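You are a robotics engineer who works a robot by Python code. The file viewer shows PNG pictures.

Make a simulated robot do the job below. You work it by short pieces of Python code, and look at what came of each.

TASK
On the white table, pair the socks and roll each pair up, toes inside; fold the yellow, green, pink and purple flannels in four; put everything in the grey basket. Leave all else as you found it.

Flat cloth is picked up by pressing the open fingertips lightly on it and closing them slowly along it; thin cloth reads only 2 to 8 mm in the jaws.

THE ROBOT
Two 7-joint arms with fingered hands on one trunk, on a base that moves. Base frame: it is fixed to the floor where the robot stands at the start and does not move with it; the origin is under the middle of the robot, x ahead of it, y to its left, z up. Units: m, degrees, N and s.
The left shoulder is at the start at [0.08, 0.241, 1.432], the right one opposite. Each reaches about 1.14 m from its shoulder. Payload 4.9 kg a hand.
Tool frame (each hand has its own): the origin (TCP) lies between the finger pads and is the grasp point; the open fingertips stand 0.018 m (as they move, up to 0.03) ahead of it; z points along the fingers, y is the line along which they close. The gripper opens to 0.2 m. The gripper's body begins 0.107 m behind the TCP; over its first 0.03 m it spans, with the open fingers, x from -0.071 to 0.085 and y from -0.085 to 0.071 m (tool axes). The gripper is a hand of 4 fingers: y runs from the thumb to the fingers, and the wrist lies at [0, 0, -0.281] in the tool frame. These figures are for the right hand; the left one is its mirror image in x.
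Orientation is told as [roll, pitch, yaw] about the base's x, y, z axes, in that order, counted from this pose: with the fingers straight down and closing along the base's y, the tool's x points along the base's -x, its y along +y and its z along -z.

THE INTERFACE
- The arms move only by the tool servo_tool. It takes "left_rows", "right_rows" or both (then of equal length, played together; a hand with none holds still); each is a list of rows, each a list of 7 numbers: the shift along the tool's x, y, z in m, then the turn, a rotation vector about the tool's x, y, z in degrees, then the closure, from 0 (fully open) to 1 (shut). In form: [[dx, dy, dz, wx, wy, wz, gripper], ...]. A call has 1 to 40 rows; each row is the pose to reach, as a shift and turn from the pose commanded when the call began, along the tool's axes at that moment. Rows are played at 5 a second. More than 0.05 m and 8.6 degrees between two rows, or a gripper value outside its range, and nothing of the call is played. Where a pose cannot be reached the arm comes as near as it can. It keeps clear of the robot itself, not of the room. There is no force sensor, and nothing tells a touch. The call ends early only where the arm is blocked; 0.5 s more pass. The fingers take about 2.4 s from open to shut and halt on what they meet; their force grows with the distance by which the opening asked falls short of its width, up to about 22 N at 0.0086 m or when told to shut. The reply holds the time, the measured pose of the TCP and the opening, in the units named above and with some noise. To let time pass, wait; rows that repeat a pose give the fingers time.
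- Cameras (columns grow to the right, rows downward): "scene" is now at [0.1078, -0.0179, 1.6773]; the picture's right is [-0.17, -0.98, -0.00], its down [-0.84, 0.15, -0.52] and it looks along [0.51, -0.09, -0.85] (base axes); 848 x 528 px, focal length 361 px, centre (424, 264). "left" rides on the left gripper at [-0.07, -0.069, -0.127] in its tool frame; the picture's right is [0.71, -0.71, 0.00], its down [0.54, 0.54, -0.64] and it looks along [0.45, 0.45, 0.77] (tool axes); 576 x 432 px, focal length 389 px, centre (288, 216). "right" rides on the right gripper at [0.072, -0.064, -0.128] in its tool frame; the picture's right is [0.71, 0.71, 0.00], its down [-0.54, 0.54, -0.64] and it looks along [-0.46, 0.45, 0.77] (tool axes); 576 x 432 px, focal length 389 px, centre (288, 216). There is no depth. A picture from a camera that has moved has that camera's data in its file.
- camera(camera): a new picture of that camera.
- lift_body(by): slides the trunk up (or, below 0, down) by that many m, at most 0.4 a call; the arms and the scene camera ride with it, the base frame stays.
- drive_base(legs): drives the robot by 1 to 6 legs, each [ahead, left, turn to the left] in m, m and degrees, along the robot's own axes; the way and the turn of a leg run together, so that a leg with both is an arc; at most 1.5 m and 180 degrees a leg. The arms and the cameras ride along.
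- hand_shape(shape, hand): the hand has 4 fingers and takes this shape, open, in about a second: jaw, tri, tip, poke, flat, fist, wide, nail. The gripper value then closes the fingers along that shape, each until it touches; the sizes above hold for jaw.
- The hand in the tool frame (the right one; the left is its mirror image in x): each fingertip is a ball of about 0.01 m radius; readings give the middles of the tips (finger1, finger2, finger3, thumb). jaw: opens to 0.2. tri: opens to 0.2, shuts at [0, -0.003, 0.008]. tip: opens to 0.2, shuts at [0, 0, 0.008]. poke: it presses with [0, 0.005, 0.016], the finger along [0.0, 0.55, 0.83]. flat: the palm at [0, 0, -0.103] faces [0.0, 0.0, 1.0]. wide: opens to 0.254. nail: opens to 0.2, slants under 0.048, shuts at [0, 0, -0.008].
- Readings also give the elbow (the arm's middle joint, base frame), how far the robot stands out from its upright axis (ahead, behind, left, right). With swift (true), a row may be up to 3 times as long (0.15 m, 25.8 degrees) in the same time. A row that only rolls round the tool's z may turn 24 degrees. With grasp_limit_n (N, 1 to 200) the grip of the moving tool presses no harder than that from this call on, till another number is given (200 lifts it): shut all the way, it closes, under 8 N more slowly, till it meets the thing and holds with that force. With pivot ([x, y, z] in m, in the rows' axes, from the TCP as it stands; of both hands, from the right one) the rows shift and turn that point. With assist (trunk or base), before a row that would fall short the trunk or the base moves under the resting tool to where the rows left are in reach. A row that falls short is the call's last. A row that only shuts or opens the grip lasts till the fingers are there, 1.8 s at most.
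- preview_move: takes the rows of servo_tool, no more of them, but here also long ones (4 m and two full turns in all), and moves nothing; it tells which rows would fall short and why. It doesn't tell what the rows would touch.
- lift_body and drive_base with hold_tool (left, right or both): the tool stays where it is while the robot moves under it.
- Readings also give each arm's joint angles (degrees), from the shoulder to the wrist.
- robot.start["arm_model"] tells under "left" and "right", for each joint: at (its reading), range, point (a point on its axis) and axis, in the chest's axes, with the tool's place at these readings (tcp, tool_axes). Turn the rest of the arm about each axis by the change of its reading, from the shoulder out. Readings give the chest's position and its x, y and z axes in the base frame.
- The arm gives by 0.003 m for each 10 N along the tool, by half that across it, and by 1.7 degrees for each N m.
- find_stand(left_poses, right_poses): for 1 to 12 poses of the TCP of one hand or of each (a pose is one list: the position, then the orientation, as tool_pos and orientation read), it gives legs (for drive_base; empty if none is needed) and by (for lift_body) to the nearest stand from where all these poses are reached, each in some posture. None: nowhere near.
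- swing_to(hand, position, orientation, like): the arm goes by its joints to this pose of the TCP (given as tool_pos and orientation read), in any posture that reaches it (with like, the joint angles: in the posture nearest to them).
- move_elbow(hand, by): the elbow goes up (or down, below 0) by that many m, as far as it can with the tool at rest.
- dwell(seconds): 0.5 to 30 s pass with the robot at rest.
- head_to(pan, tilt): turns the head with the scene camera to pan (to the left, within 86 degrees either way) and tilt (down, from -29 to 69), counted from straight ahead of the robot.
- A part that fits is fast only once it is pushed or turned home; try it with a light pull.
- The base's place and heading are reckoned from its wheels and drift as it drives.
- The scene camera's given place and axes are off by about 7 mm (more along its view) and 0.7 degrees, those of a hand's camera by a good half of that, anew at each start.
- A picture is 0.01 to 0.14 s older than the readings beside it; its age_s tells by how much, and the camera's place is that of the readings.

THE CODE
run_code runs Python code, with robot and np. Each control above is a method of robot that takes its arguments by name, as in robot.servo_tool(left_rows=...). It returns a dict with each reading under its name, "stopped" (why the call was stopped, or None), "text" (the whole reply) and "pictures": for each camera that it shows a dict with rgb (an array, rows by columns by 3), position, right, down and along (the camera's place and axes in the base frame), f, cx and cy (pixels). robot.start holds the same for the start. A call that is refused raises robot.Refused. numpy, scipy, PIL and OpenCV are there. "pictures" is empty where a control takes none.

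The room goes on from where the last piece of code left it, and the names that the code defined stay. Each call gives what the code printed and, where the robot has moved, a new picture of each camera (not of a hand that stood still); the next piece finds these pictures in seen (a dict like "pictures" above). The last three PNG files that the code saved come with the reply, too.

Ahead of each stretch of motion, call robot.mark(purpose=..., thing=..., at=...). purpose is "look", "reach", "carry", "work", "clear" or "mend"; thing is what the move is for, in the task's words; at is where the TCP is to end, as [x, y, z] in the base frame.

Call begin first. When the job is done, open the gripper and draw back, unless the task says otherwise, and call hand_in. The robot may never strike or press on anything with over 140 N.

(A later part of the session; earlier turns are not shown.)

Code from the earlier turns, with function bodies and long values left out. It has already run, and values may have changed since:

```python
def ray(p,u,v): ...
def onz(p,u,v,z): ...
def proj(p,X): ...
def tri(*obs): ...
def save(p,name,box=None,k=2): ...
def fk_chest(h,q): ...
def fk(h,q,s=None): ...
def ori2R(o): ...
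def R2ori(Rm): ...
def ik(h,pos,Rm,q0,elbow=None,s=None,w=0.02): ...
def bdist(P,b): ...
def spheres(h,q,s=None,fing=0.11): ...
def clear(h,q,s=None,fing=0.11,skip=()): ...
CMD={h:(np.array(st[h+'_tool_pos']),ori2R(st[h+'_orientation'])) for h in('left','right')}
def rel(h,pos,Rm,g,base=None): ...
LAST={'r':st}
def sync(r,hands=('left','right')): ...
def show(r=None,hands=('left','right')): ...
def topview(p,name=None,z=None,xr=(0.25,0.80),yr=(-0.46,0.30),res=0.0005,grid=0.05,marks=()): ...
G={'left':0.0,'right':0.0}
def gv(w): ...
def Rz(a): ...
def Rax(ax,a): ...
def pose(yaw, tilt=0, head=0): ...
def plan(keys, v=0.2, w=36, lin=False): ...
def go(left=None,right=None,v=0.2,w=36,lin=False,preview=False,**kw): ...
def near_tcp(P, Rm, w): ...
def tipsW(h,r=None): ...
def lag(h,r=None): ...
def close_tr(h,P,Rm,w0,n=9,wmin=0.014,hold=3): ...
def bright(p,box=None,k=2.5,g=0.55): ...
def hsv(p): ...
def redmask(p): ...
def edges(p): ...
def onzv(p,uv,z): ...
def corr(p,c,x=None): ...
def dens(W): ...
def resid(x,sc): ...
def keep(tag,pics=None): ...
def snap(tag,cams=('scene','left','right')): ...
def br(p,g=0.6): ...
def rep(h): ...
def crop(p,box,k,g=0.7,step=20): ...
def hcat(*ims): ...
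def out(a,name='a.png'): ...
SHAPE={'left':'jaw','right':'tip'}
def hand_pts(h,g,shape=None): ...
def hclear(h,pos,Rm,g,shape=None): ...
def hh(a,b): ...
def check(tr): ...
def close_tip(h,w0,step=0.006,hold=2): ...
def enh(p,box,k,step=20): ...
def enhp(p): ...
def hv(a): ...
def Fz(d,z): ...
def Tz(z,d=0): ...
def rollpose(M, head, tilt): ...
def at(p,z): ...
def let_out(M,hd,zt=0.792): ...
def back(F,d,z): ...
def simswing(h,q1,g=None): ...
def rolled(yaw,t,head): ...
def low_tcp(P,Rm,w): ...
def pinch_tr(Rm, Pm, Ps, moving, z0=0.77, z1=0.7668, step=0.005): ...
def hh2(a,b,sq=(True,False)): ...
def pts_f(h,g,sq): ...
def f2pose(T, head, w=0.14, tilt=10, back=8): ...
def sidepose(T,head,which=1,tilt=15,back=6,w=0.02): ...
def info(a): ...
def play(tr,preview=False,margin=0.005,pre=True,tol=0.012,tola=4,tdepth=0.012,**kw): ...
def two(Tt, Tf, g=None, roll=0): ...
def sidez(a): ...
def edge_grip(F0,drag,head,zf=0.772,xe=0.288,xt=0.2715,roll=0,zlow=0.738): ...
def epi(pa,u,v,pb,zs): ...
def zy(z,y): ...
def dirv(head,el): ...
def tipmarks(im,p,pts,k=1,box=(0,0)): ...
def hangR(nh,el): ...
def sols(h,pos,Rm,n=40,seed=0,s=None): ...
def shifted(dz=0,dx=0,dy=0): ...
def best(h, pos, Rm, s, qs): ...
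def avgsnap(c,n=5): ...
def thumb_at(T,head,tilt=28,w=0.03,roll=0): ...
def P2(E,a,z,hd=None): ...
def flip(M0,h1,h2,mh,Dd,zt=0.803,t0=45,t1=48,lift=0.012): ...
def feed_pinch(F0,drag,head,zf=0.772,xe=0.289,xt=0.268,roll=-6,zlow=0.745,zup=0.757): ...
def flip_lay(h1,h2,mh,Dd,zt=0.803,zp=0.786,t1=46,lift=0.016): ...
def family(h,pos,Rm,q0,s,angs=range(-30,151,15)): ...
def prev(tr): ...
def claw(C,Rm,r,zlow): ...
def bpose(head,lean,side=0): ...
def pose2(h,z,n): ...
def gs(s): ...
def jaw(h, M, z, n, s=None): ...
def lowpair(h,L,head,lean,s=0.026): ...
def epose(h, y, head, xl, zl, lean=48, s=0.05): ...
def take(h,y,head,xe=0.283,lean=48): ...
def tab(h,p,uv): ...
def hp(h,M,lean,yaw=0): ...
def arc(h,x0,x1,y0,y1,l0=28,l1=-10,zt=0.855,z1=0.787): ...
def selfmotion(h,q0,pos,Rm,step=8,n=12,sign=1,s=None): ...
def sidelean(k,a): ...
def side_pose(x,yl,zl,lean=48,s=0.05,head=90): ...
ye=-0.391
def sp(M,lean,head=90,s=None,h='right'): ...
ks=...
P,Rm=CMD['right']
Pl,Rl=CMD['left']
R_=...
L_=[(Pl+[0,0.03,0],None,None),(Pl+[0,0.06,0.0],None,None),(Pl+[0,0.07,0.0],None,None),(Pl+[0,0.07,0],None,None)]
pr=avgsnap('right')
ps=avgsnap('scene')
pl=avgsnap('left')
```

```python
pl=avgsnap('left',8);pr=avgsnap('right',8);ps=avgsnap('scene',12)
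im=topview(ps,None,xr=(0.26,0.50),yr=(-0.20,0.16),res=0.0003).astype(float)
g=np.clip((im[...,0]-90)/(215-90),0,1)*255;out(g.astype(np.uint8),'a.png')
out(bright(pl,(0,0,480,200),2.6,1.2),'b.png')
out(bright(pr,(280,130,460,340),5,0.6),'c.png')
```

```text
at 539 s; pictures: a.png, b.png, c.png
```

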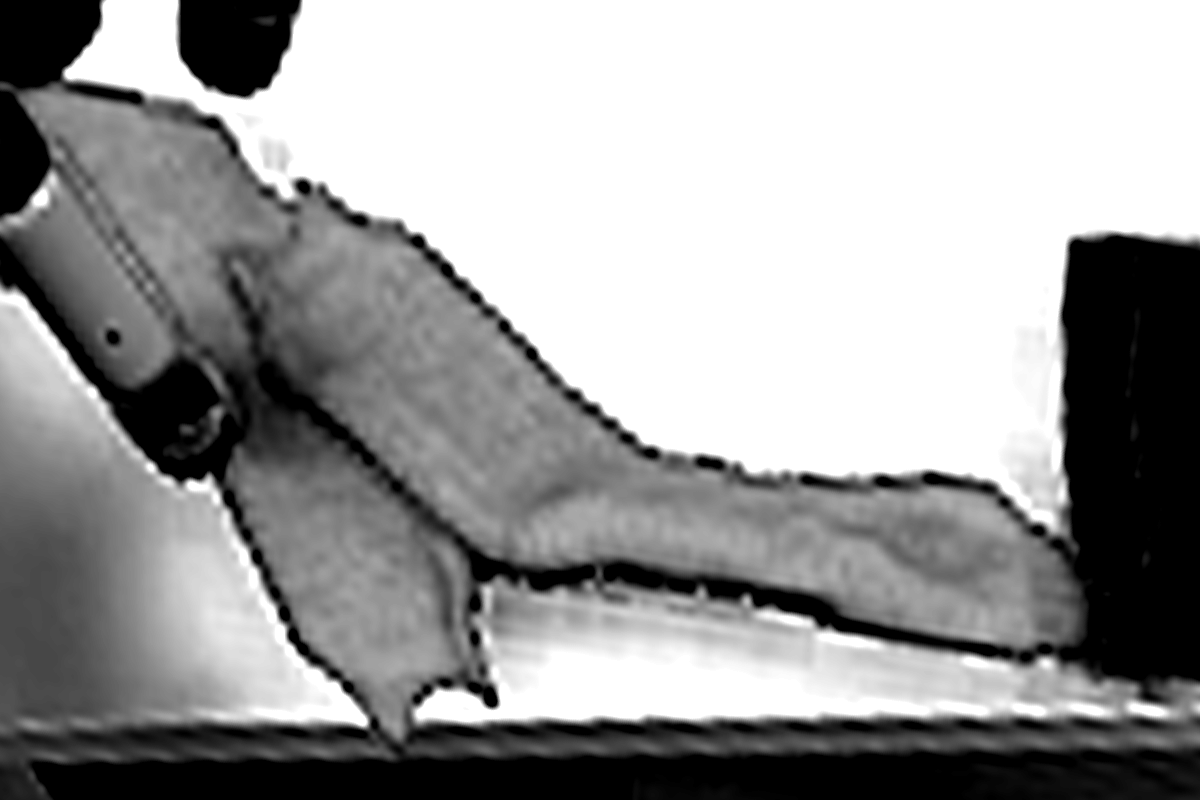

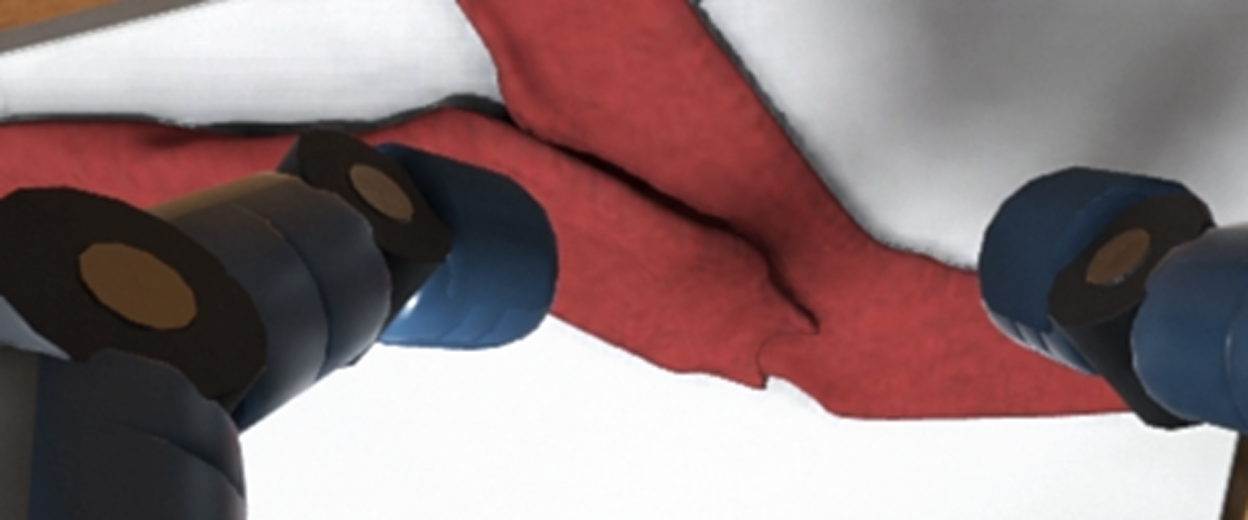

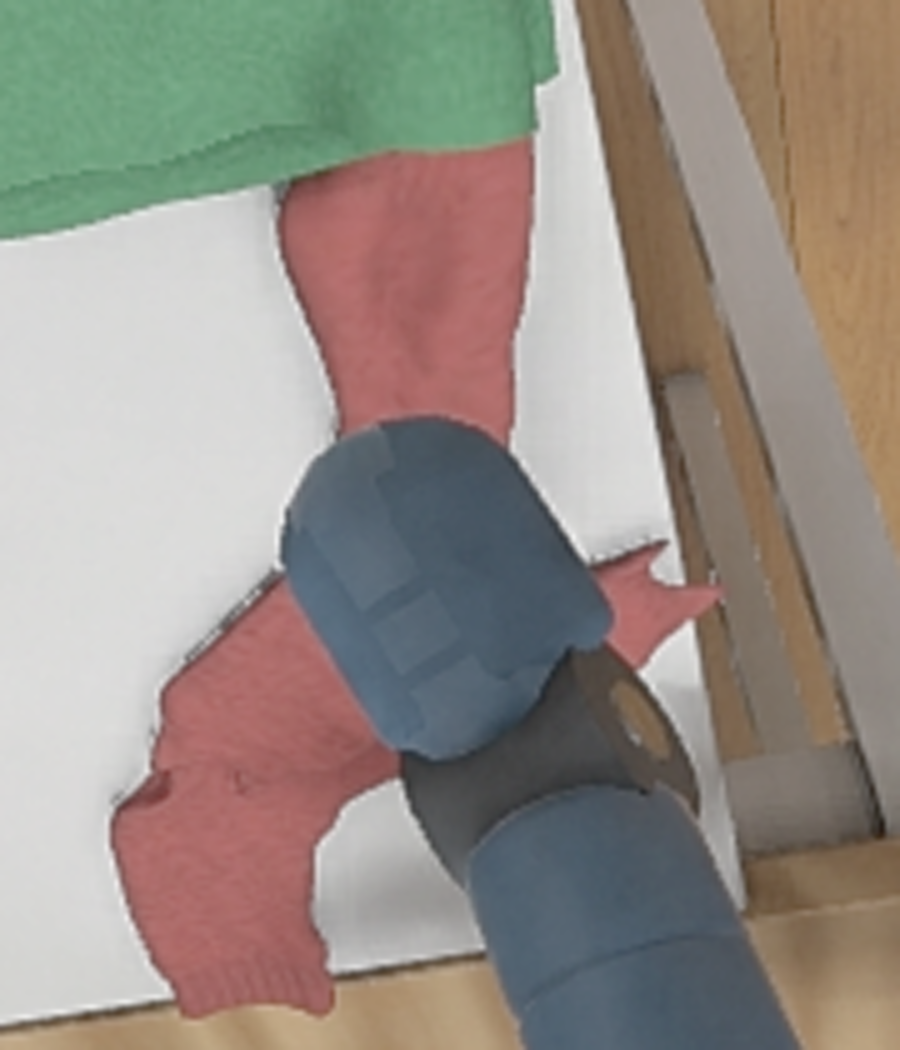

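```python
robot.mark(purpose='reach',thing='red pair of socks',at=[0.29,0.03,0.78])
r=robot.hand_shape(shape='tip',hand='left');sync(r,hands=());SHAPE['left']='tip';G['left']=0.0
feed,up=edge_grip([0.331,0.044,0],25,22,zf=0.7745,xe=0.287,xt=0.2695,roll=-11)
pre=(feed[0][0]+[-0.012,-0.005,0.035],feed[0][1],feed[0][2])
ks=[pre,(*feed[0],0.5)]+[(*k,0.2) for k in feed[1:]]
tr=plan({'left':ks});print(prev(tr),check(tr),sidez(feed[-1]))
play(tr,grasp_limit_n=200);rep('left');print(LAST['r']['left_joint angles'])
pl=avgsnap('left');ps=avgsnap('scene')
out(bright(pl,None,2,0.7),'c.png')
topview(ps,'a.png',xr=(0.22,0.56),yr=(-0.32,0.28),res=0.0005,marks=tipsW('left')[[1,3]])
```

```text
['every row is in reach'] {('left', 'table'): (-0.004, 'side', 22)} [[0.23, 0.158, 0.753], [0.291, -0.124, 0.778]]
near: {('left', 'table'): (-0.004, 'side', 22)}
left lag [-0.5  0.2 -0.1] tipz [0.7781 0.7736 0.7531 0.7386] open 0.0208 [[-0.1463, 0.0003, -0.0124], [0.0, 0.0193, 0.0075], [0.1448, 0.0002, -0.0123], [-0.0008, -0.0199, 0.0079]]
[78.0, 37.2, -147.0, 102.8, -47.2, -71.1, 107.4]
at 546 s; pictures: scene, left, c.png, a.png
```

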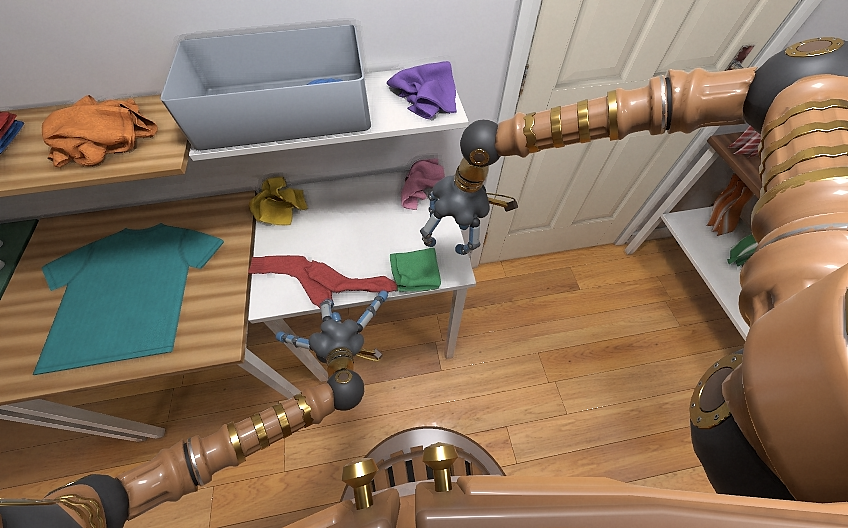

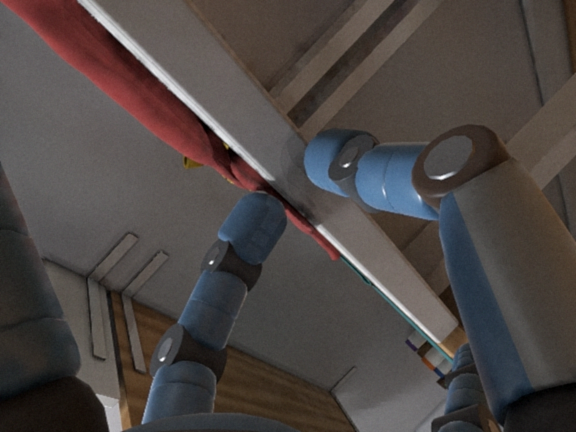

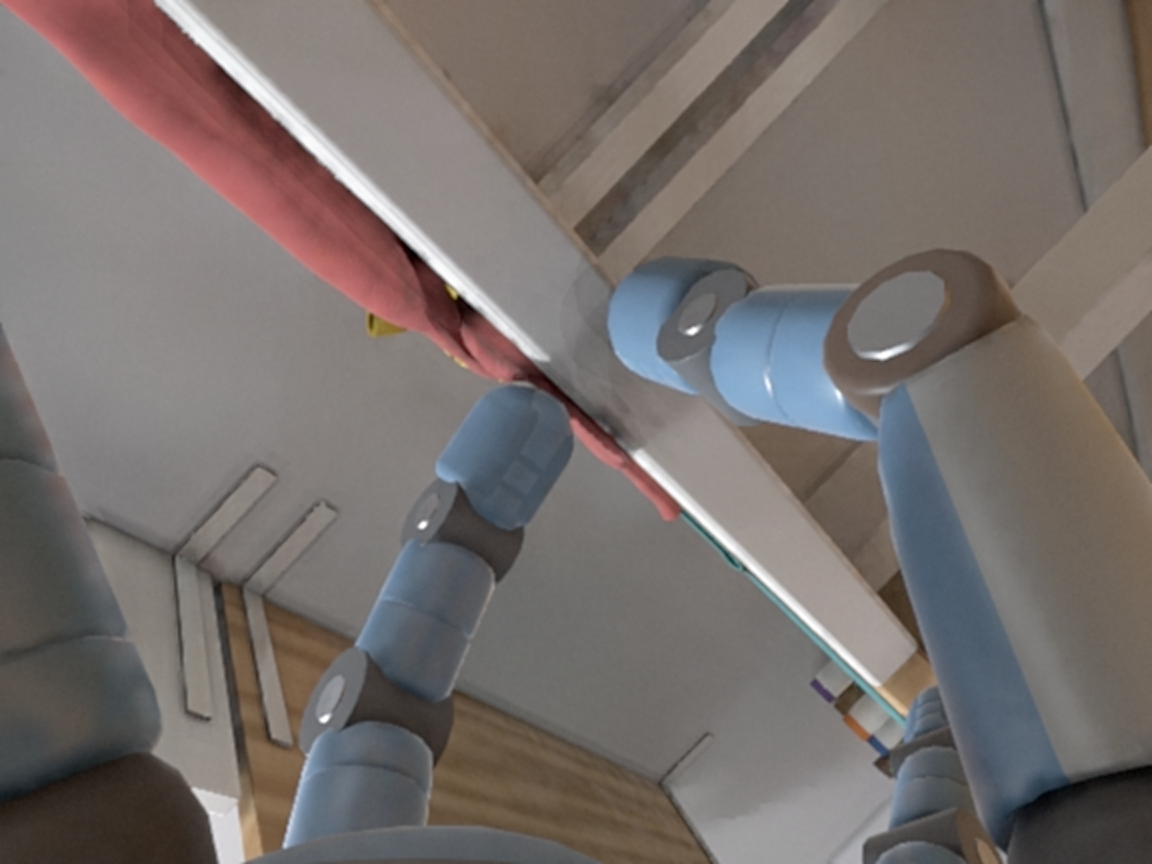

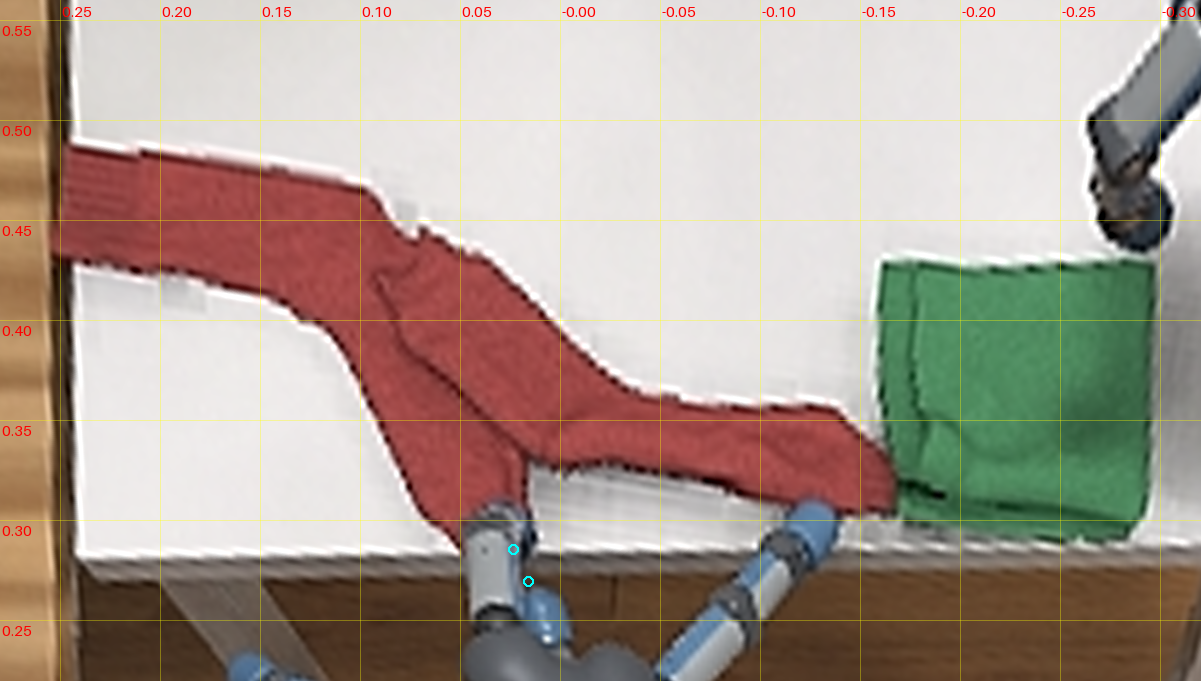

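```python
feed,up=edge_grip([0.331,0.046,0],25,22,zf=0.7712,xe=0.2885,xt=0.2695,roll=-14,zlow=0.741)
T=tipsW('left')
ks=[(*two(T[3]+[-0.002,0,0.008],T[1]+[0.008,0.004,0.014],roll=-13),0.4),(feed[0][0]+[0,0,0.014],feed[0][1],feed[0][2],0.6),(*feed[0],0.4)]+[(*k,0.2) for k in feed[1:]]
robot.mark(purpose='mend',thing='red pair of socks',at=feed[-1][0].tolist())
go(left=ks);rep('left');print(LAST['r']['left_joint angles'])
pl=avgsnap('left');ps=avgsnap('scene')
out(bright(pl,None,2,0.7),'c.png')
topview(ps,'a.png',xr=(0.22,0.56),yr=(-0.32,0.28),res=0.0005,marks=tipsW('left')[[1,3]])
```

```text
near: {('left', 'table'): (-0.002, 'finger', 9)}
left lag [0.6 0.2 1.5] tipz [0.7829 0.7699 0.748  0.754 ] open 0.0191 [[-0.1366, 0.0001, -0.0043], [0.0013, 0.0122, 0.0038], [0.1378, 0.0005, -0.0079], [-0.0001, -0.0081, 0.0023]]
[81.5, 39.4, -145.7, 106.9, -39.4, -64.5, 102.7]
at 550 s; pictures: scene, left, c.png, a.png
```

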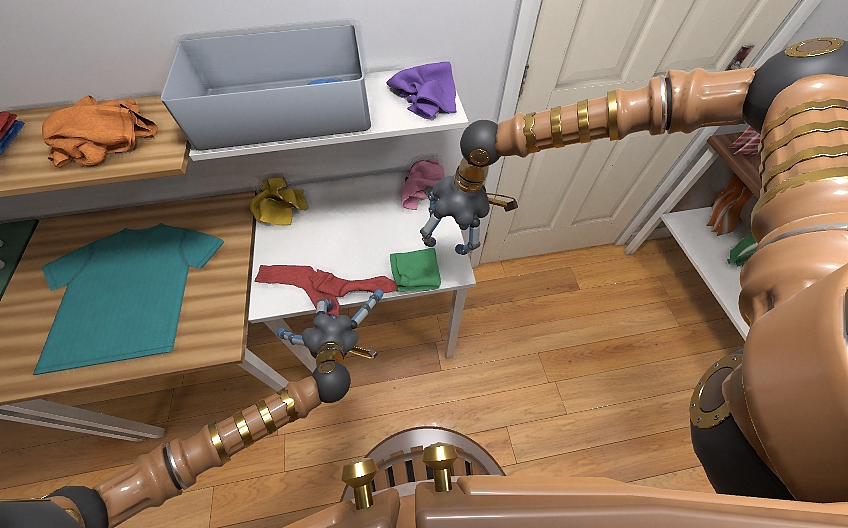

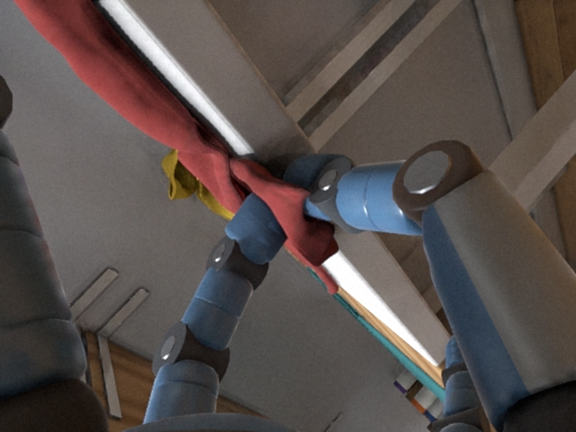

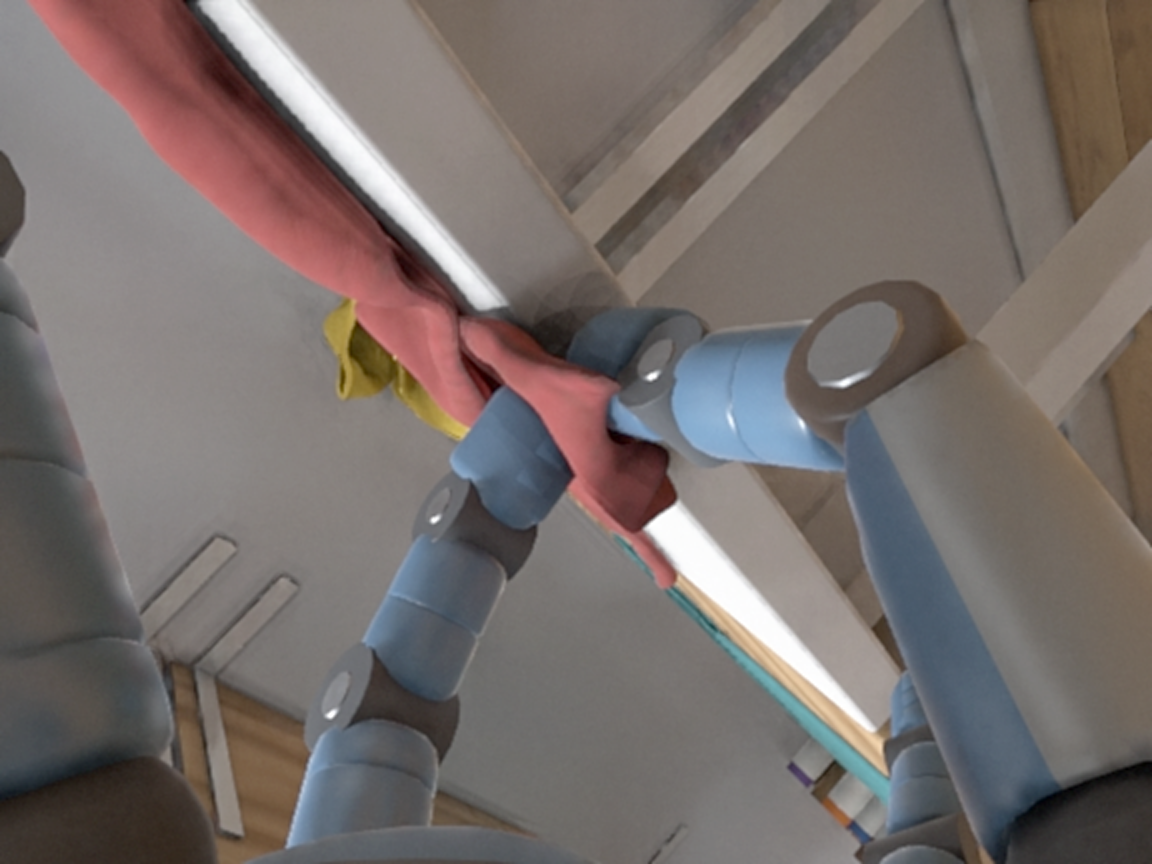

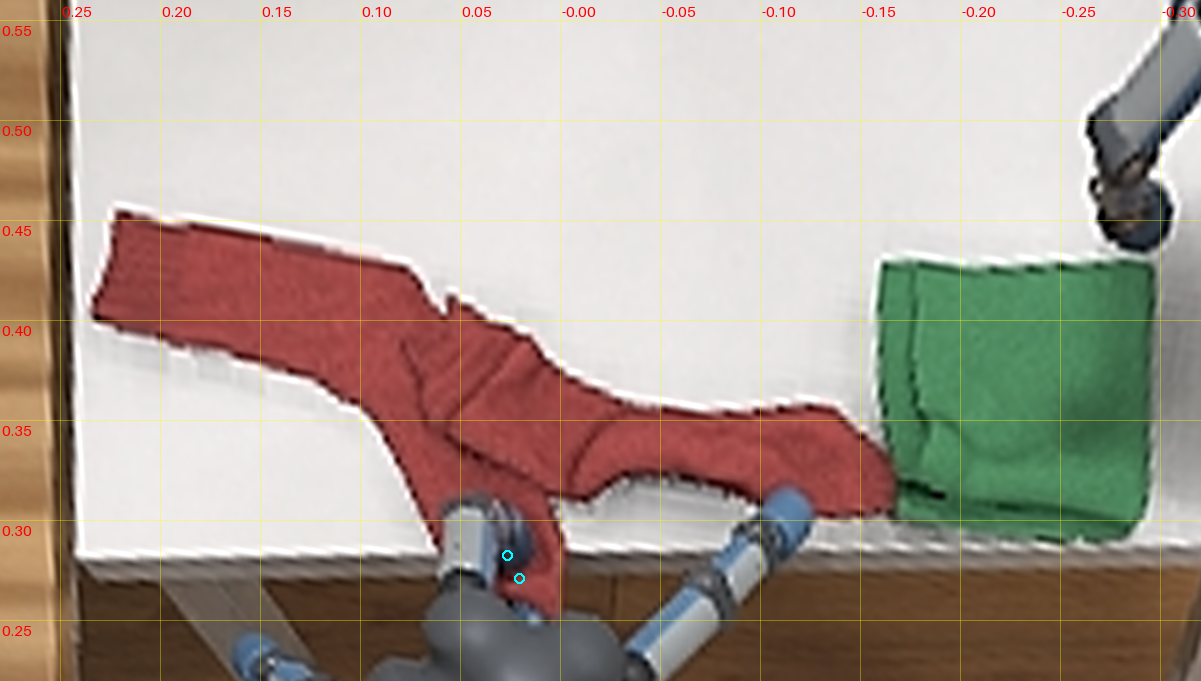

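```python
def hang(M,head,back,side,g=1.0):
    # finger2 toward 'head'; the wrist back by 'back' and to the left by 'side'
    Rm=pose(head-90,back,head);Rm=Rax(Rm[:,1],-side)@Rm
    return (np.array(M,float)-0.005*Rm[:,2],Rm,g)
print(hang([0,0,0],-35,40,25)[1][:,2])
ks=[(up[-1][0],up[-1][1],1.0,0.6),hang([0.262,0.04,0.80],18,48,-8),hang([0.245,0.12,0.88],5,42,5),hang([0.27,0.17,1.0],-20,35,18),hang([0.29,0.17,1.085],-35,32,24)]
robot.mark(purpose='carry',thing='red pair of socks',at=ks[-1][0].tolist())
tr=plan({'left':ks},v=0.15);print(prev(tr))
play(tr);rep('left');print(LAST['r']['left_joint angles'])
pl=avgsnap('left');ps=avgsnap('scene');pr=avgsnap('right')
out(hcat(bright(pl,None,1.5,0.7),bright(pr,None,1.5,0.6)),'c.png')
topview(ps,'a.png',xr=(0.22,0.56),yr=(-0.32,0.28),res=0.0005)
```

```text
[ 0.2348 -0.6803 -0.6943]
['every row is in reach']
near: {('left', 'table'): (-0.004, 'finger', 1)}
left lag [-0.4 -0.3 -0.8] tipz [1.1241 1.0894 1.0433 1.0808] open 0.0158 [[-0.1164, 0.0005, 0.0058], [0.0007, 0.0096, 0.0046], [0.115, -0.0003, 0.0064], [-0.0005, -0.0084, 0.0039]]
[81.3, 95.7, -111.1, 116.0, 122.8, -42.8, -29.4]
at 558 s; pictures: scene, left, c.png, a.png
```

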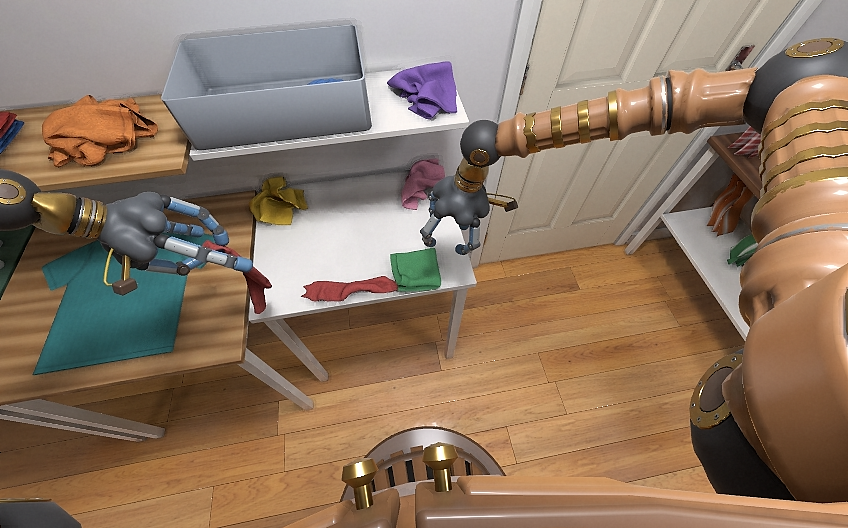

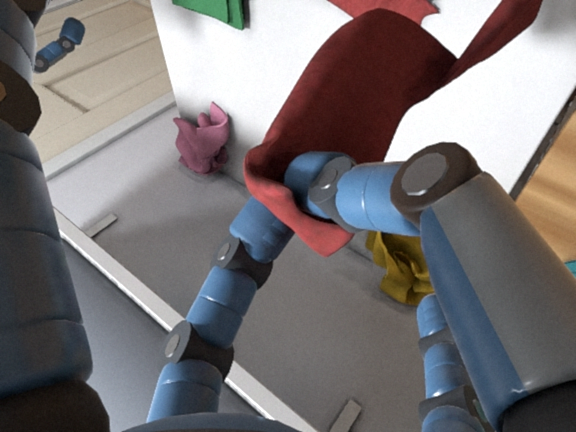

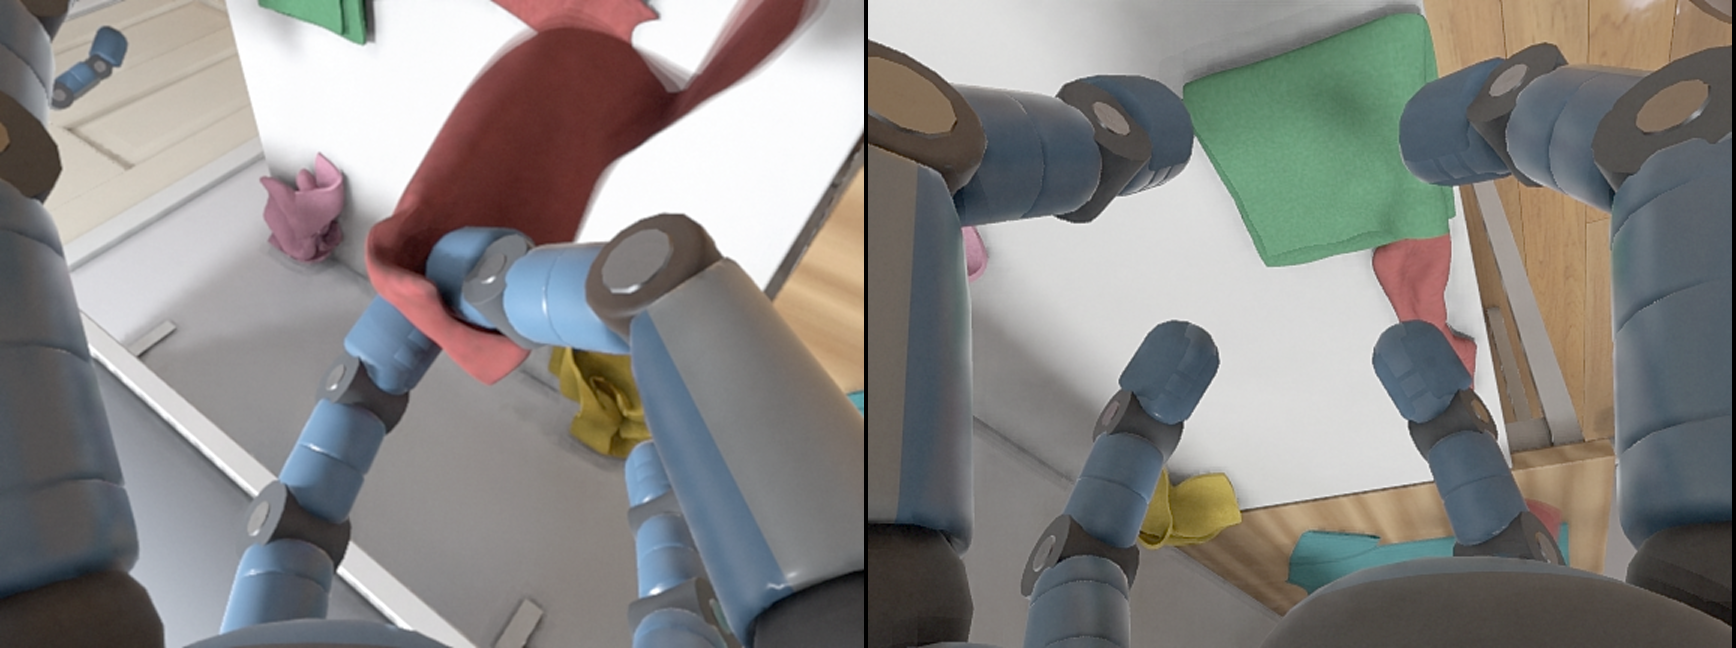

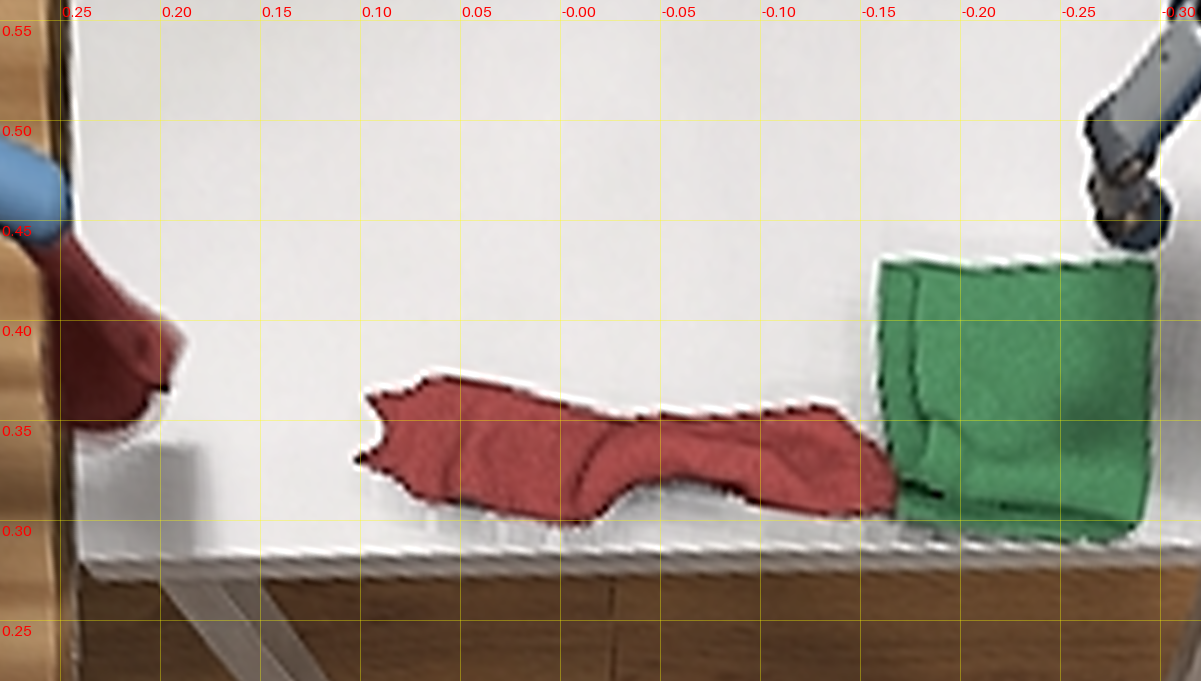

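```python
L0=np.array([0.397,-0.235,0.7822]);Dv=np.array([0.195,0.10,0])
ks=[lowpair('right',L0+[-0.01,-0.02,0.05],25,30,0.065),(*lowpair('right',L0+[0,0,0.015],12,36,0.065),0.5),(*lowpair('right',L0,12,36,0.065),0.5),(*lowpair('right',L0+Dv*0.3,12,36,0.065),0.8)]
robot.mark(purpose='carry',thing='green flannel',at=(L0+Dv).tolist())
play(plan({'right':ks}),grasp_limit_n=200);rep('right')
ps=avgsnap('scene');pr=avgsnap('right')
out(bright(pr,None,2,0.55),'c.png')
topview(ps,'a.png',xr=(0.22,0.66),yr=(-0.36,0.24),res=0.0005)
```

```text
near: {('right', 'table'): (0.01, 'finger', 12)}
right lag [-2.   1.4  1.8] tipz [0.7843 0.8224 0.8208 0.7834] open 0.0716 [[0.0451, 0.0002, 0.0082], [0.0002, 0.0466, 0.0078], [-0.0449, -0.0002, 0.0091], [0.0005, -0.0457, 0.0089]]
at 562 s; pictures: scene, right, c.png, a.png
```

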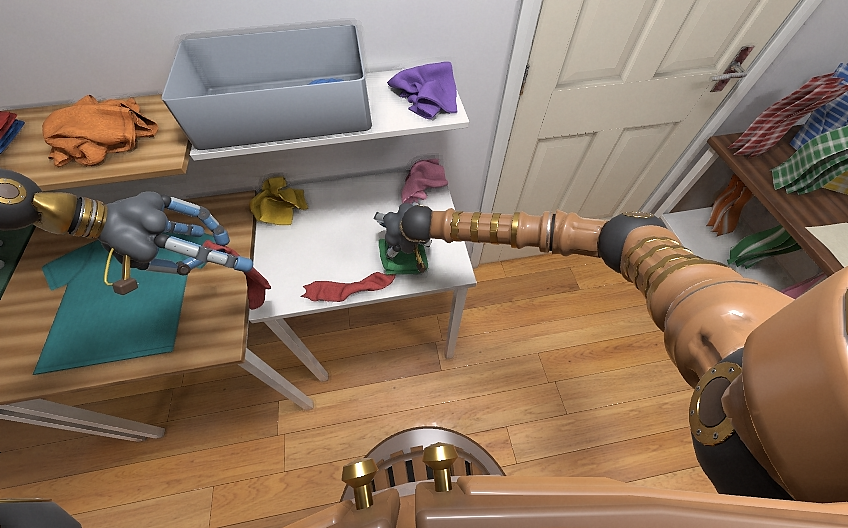

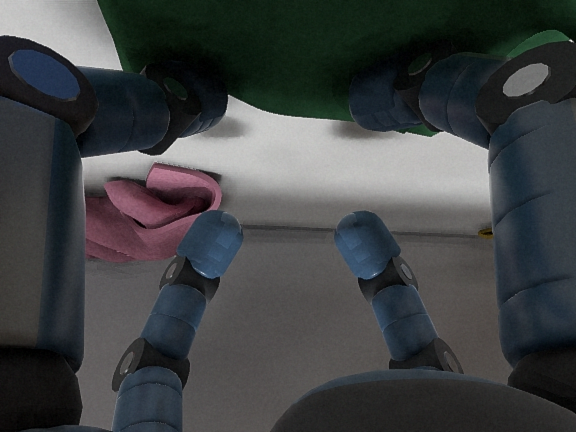

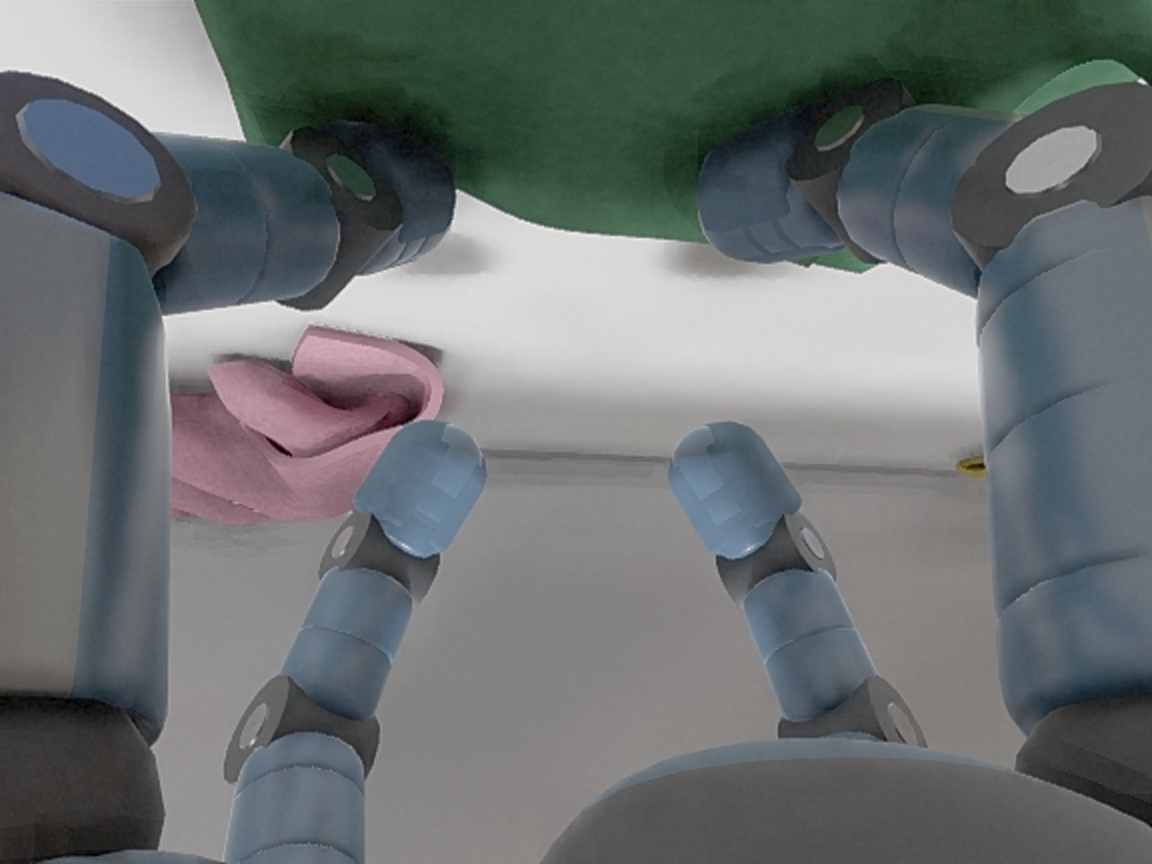

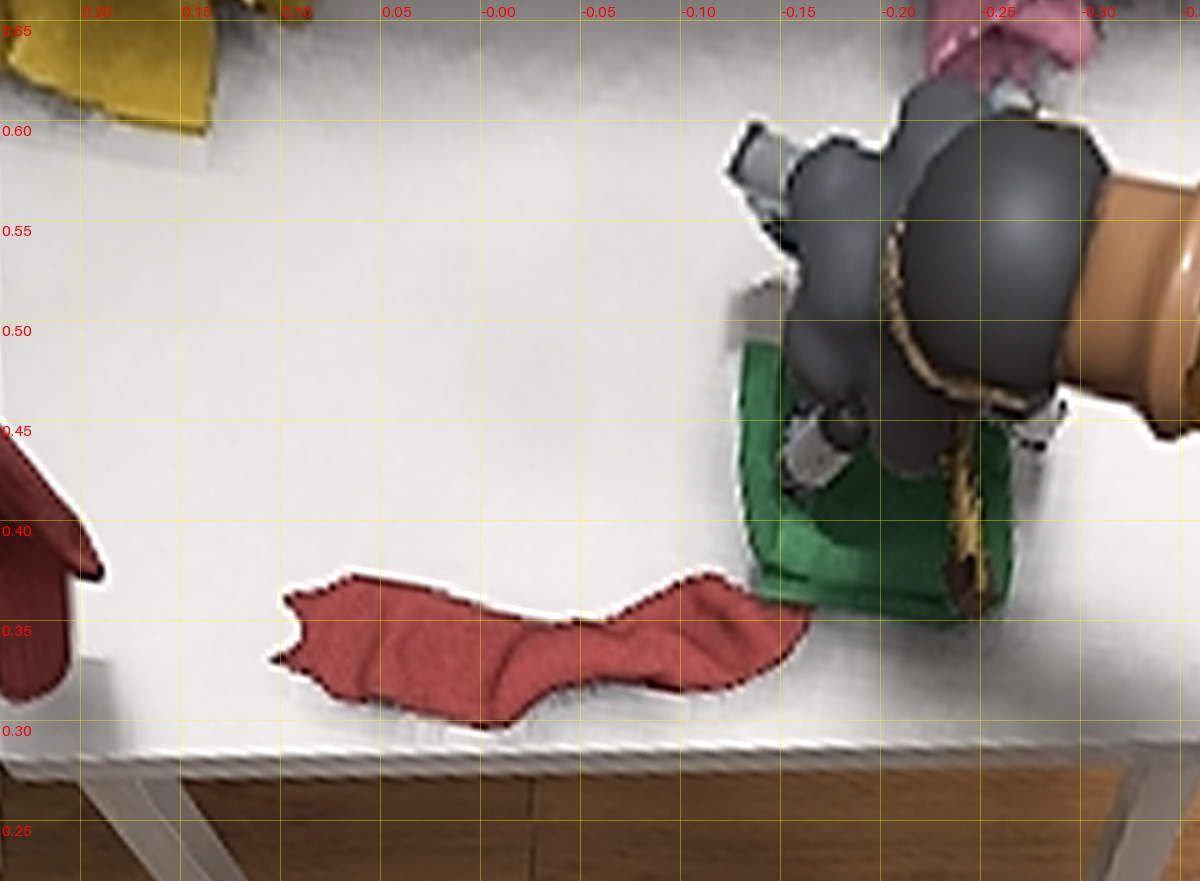

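```python
ks=[lowpair('right',L0+[0.15,0.04,0],12,36,0.065),lowpair('right',L0+[0.205,0.09,0],12,38,0.065)]
off=[(*lowpair('right',L0+[0.200,0.09,0.03],12,38,0.06),0.5),lowpair('right',[0.47,-0.19,0.88],25,32,0.04)]
robot.mark(purpose='carry',thing='green flannel',at=ks[-1][0].tolist())
go(right=ks,v=0.09)
robot.mark(purpose='reach',thing='red pair of socks',at=[0.34,0.05,0.79])
go(right=off)
ps=avgsnap('scene');pr=avgsnap('right')
out(bright(pr,None,2,0.55),'c.png')
topview(ps,'a.png',xr=(0.22,0.70),yr=(-0.32,0.28),res=0.0005)
```

```text
near: {('right', 'table'): (0.009, 'finger', 6)}
near: {('right', 'table'): (0.019, 'finger', 0)}
at 569 s; pictures: scene, right, c.png, a.png
```

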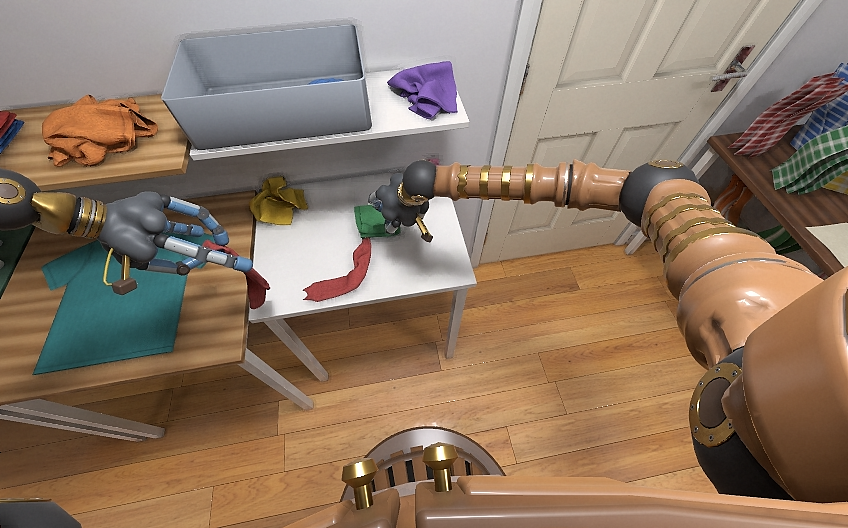

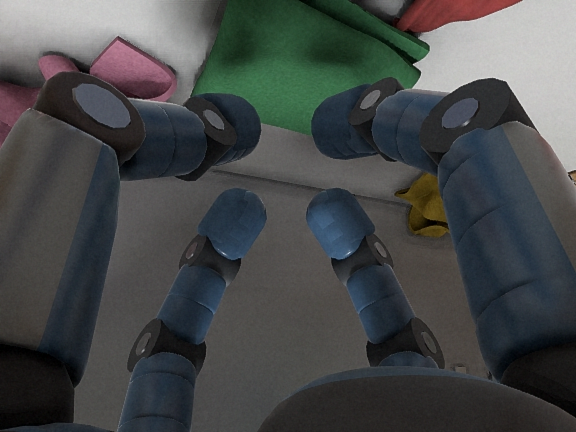

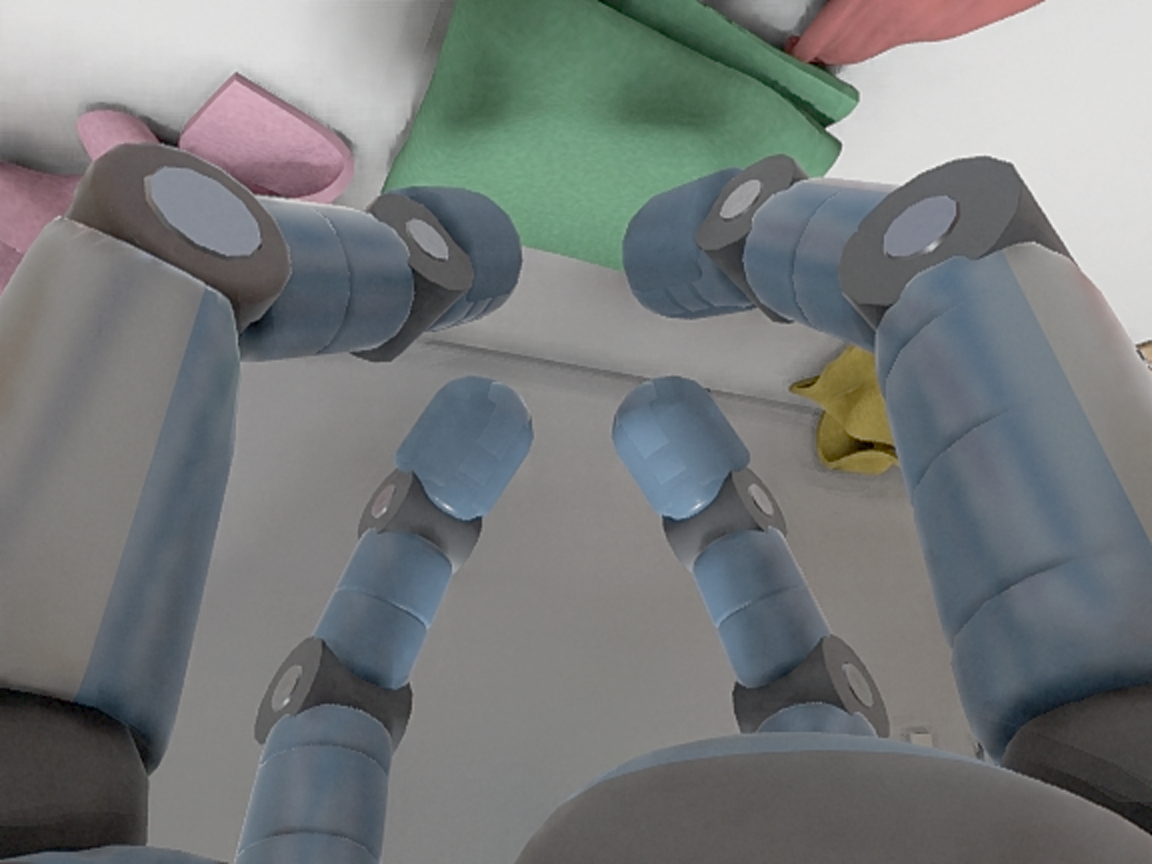

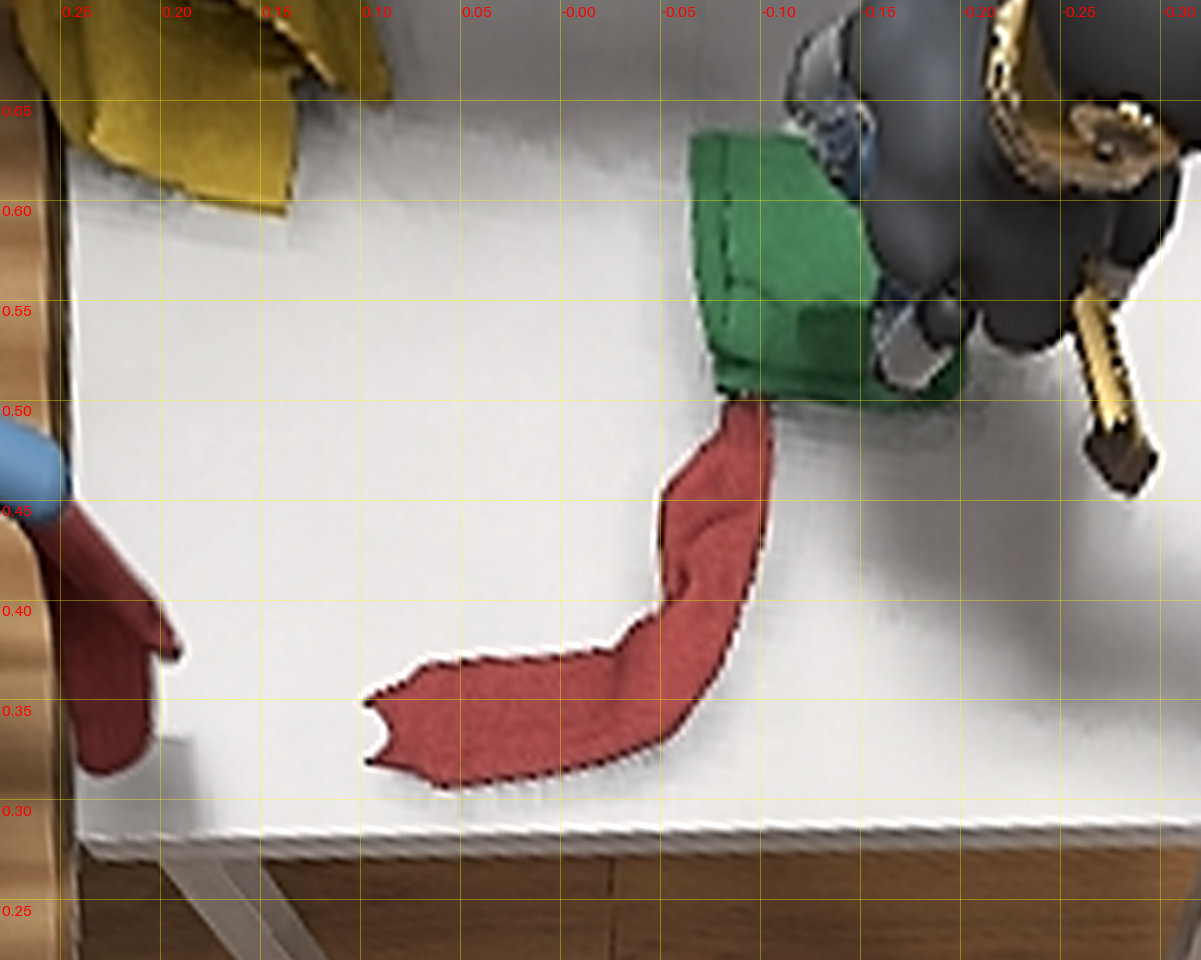

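```python
La=np.array([0.340,0.035,0.7735]);Lb=np.array([0.297,-0.014,0.7735])
ks=[lowpair('right',La+[0.02,-0.05,0.06],12,22,0.028),(*lowpair('right',La+[0,0,0.014],9,20),0.5),(*lowpair('right',La,9,20),0.5),(*lowpair('right',Lb,35,20),1.1)]
robot.mark(purpose='work',thing='red pair of socks',at=ks[-1][0].tolist())
go(right=ks);rep('right')
robot.mark(purpose='clear',thing='red pair of socks',at=[0.28,-0.30,0.92])
go(right=[(*lowpair('right',Lb+[0,-0.005,0.03],35,20),0.4),lowpair('right',[0.27,-0.15,0.87],40,25,0.04),lowpair('right',[0.27,-0.30,0.90],50,35,0.05)])
ps=avgsnap('scene');pr=avgsnap('right');pl=avgsnap('left')
out(hcat(bright(pl,None,1.5,0.7),bright(pr,None,1.5,0.6)),'c.png')
topview(ps,'a.png',xr=(0.20,0.68),yr=(-0.30,0.30),res=0.0005)
```

```text
near: {('right', 'table'): (-0.002, 'finger', 11)}
right lag [-1.3  0.4  2. ] tipz [0.7728 0.7817 0.7813 0.7726] open 0.0172 [[0.018, -0.0004, 0.0078], [-0.0009, 0.0175, 0.0079], [-0.0182, -0.0003, 0.0082], [0.0008, -0.0179, 0.0079]]
near: {('right', 'table'): (0.013, 'finger', 0)}
at 577 s; pictures: scene, right, c.png, a.png
```

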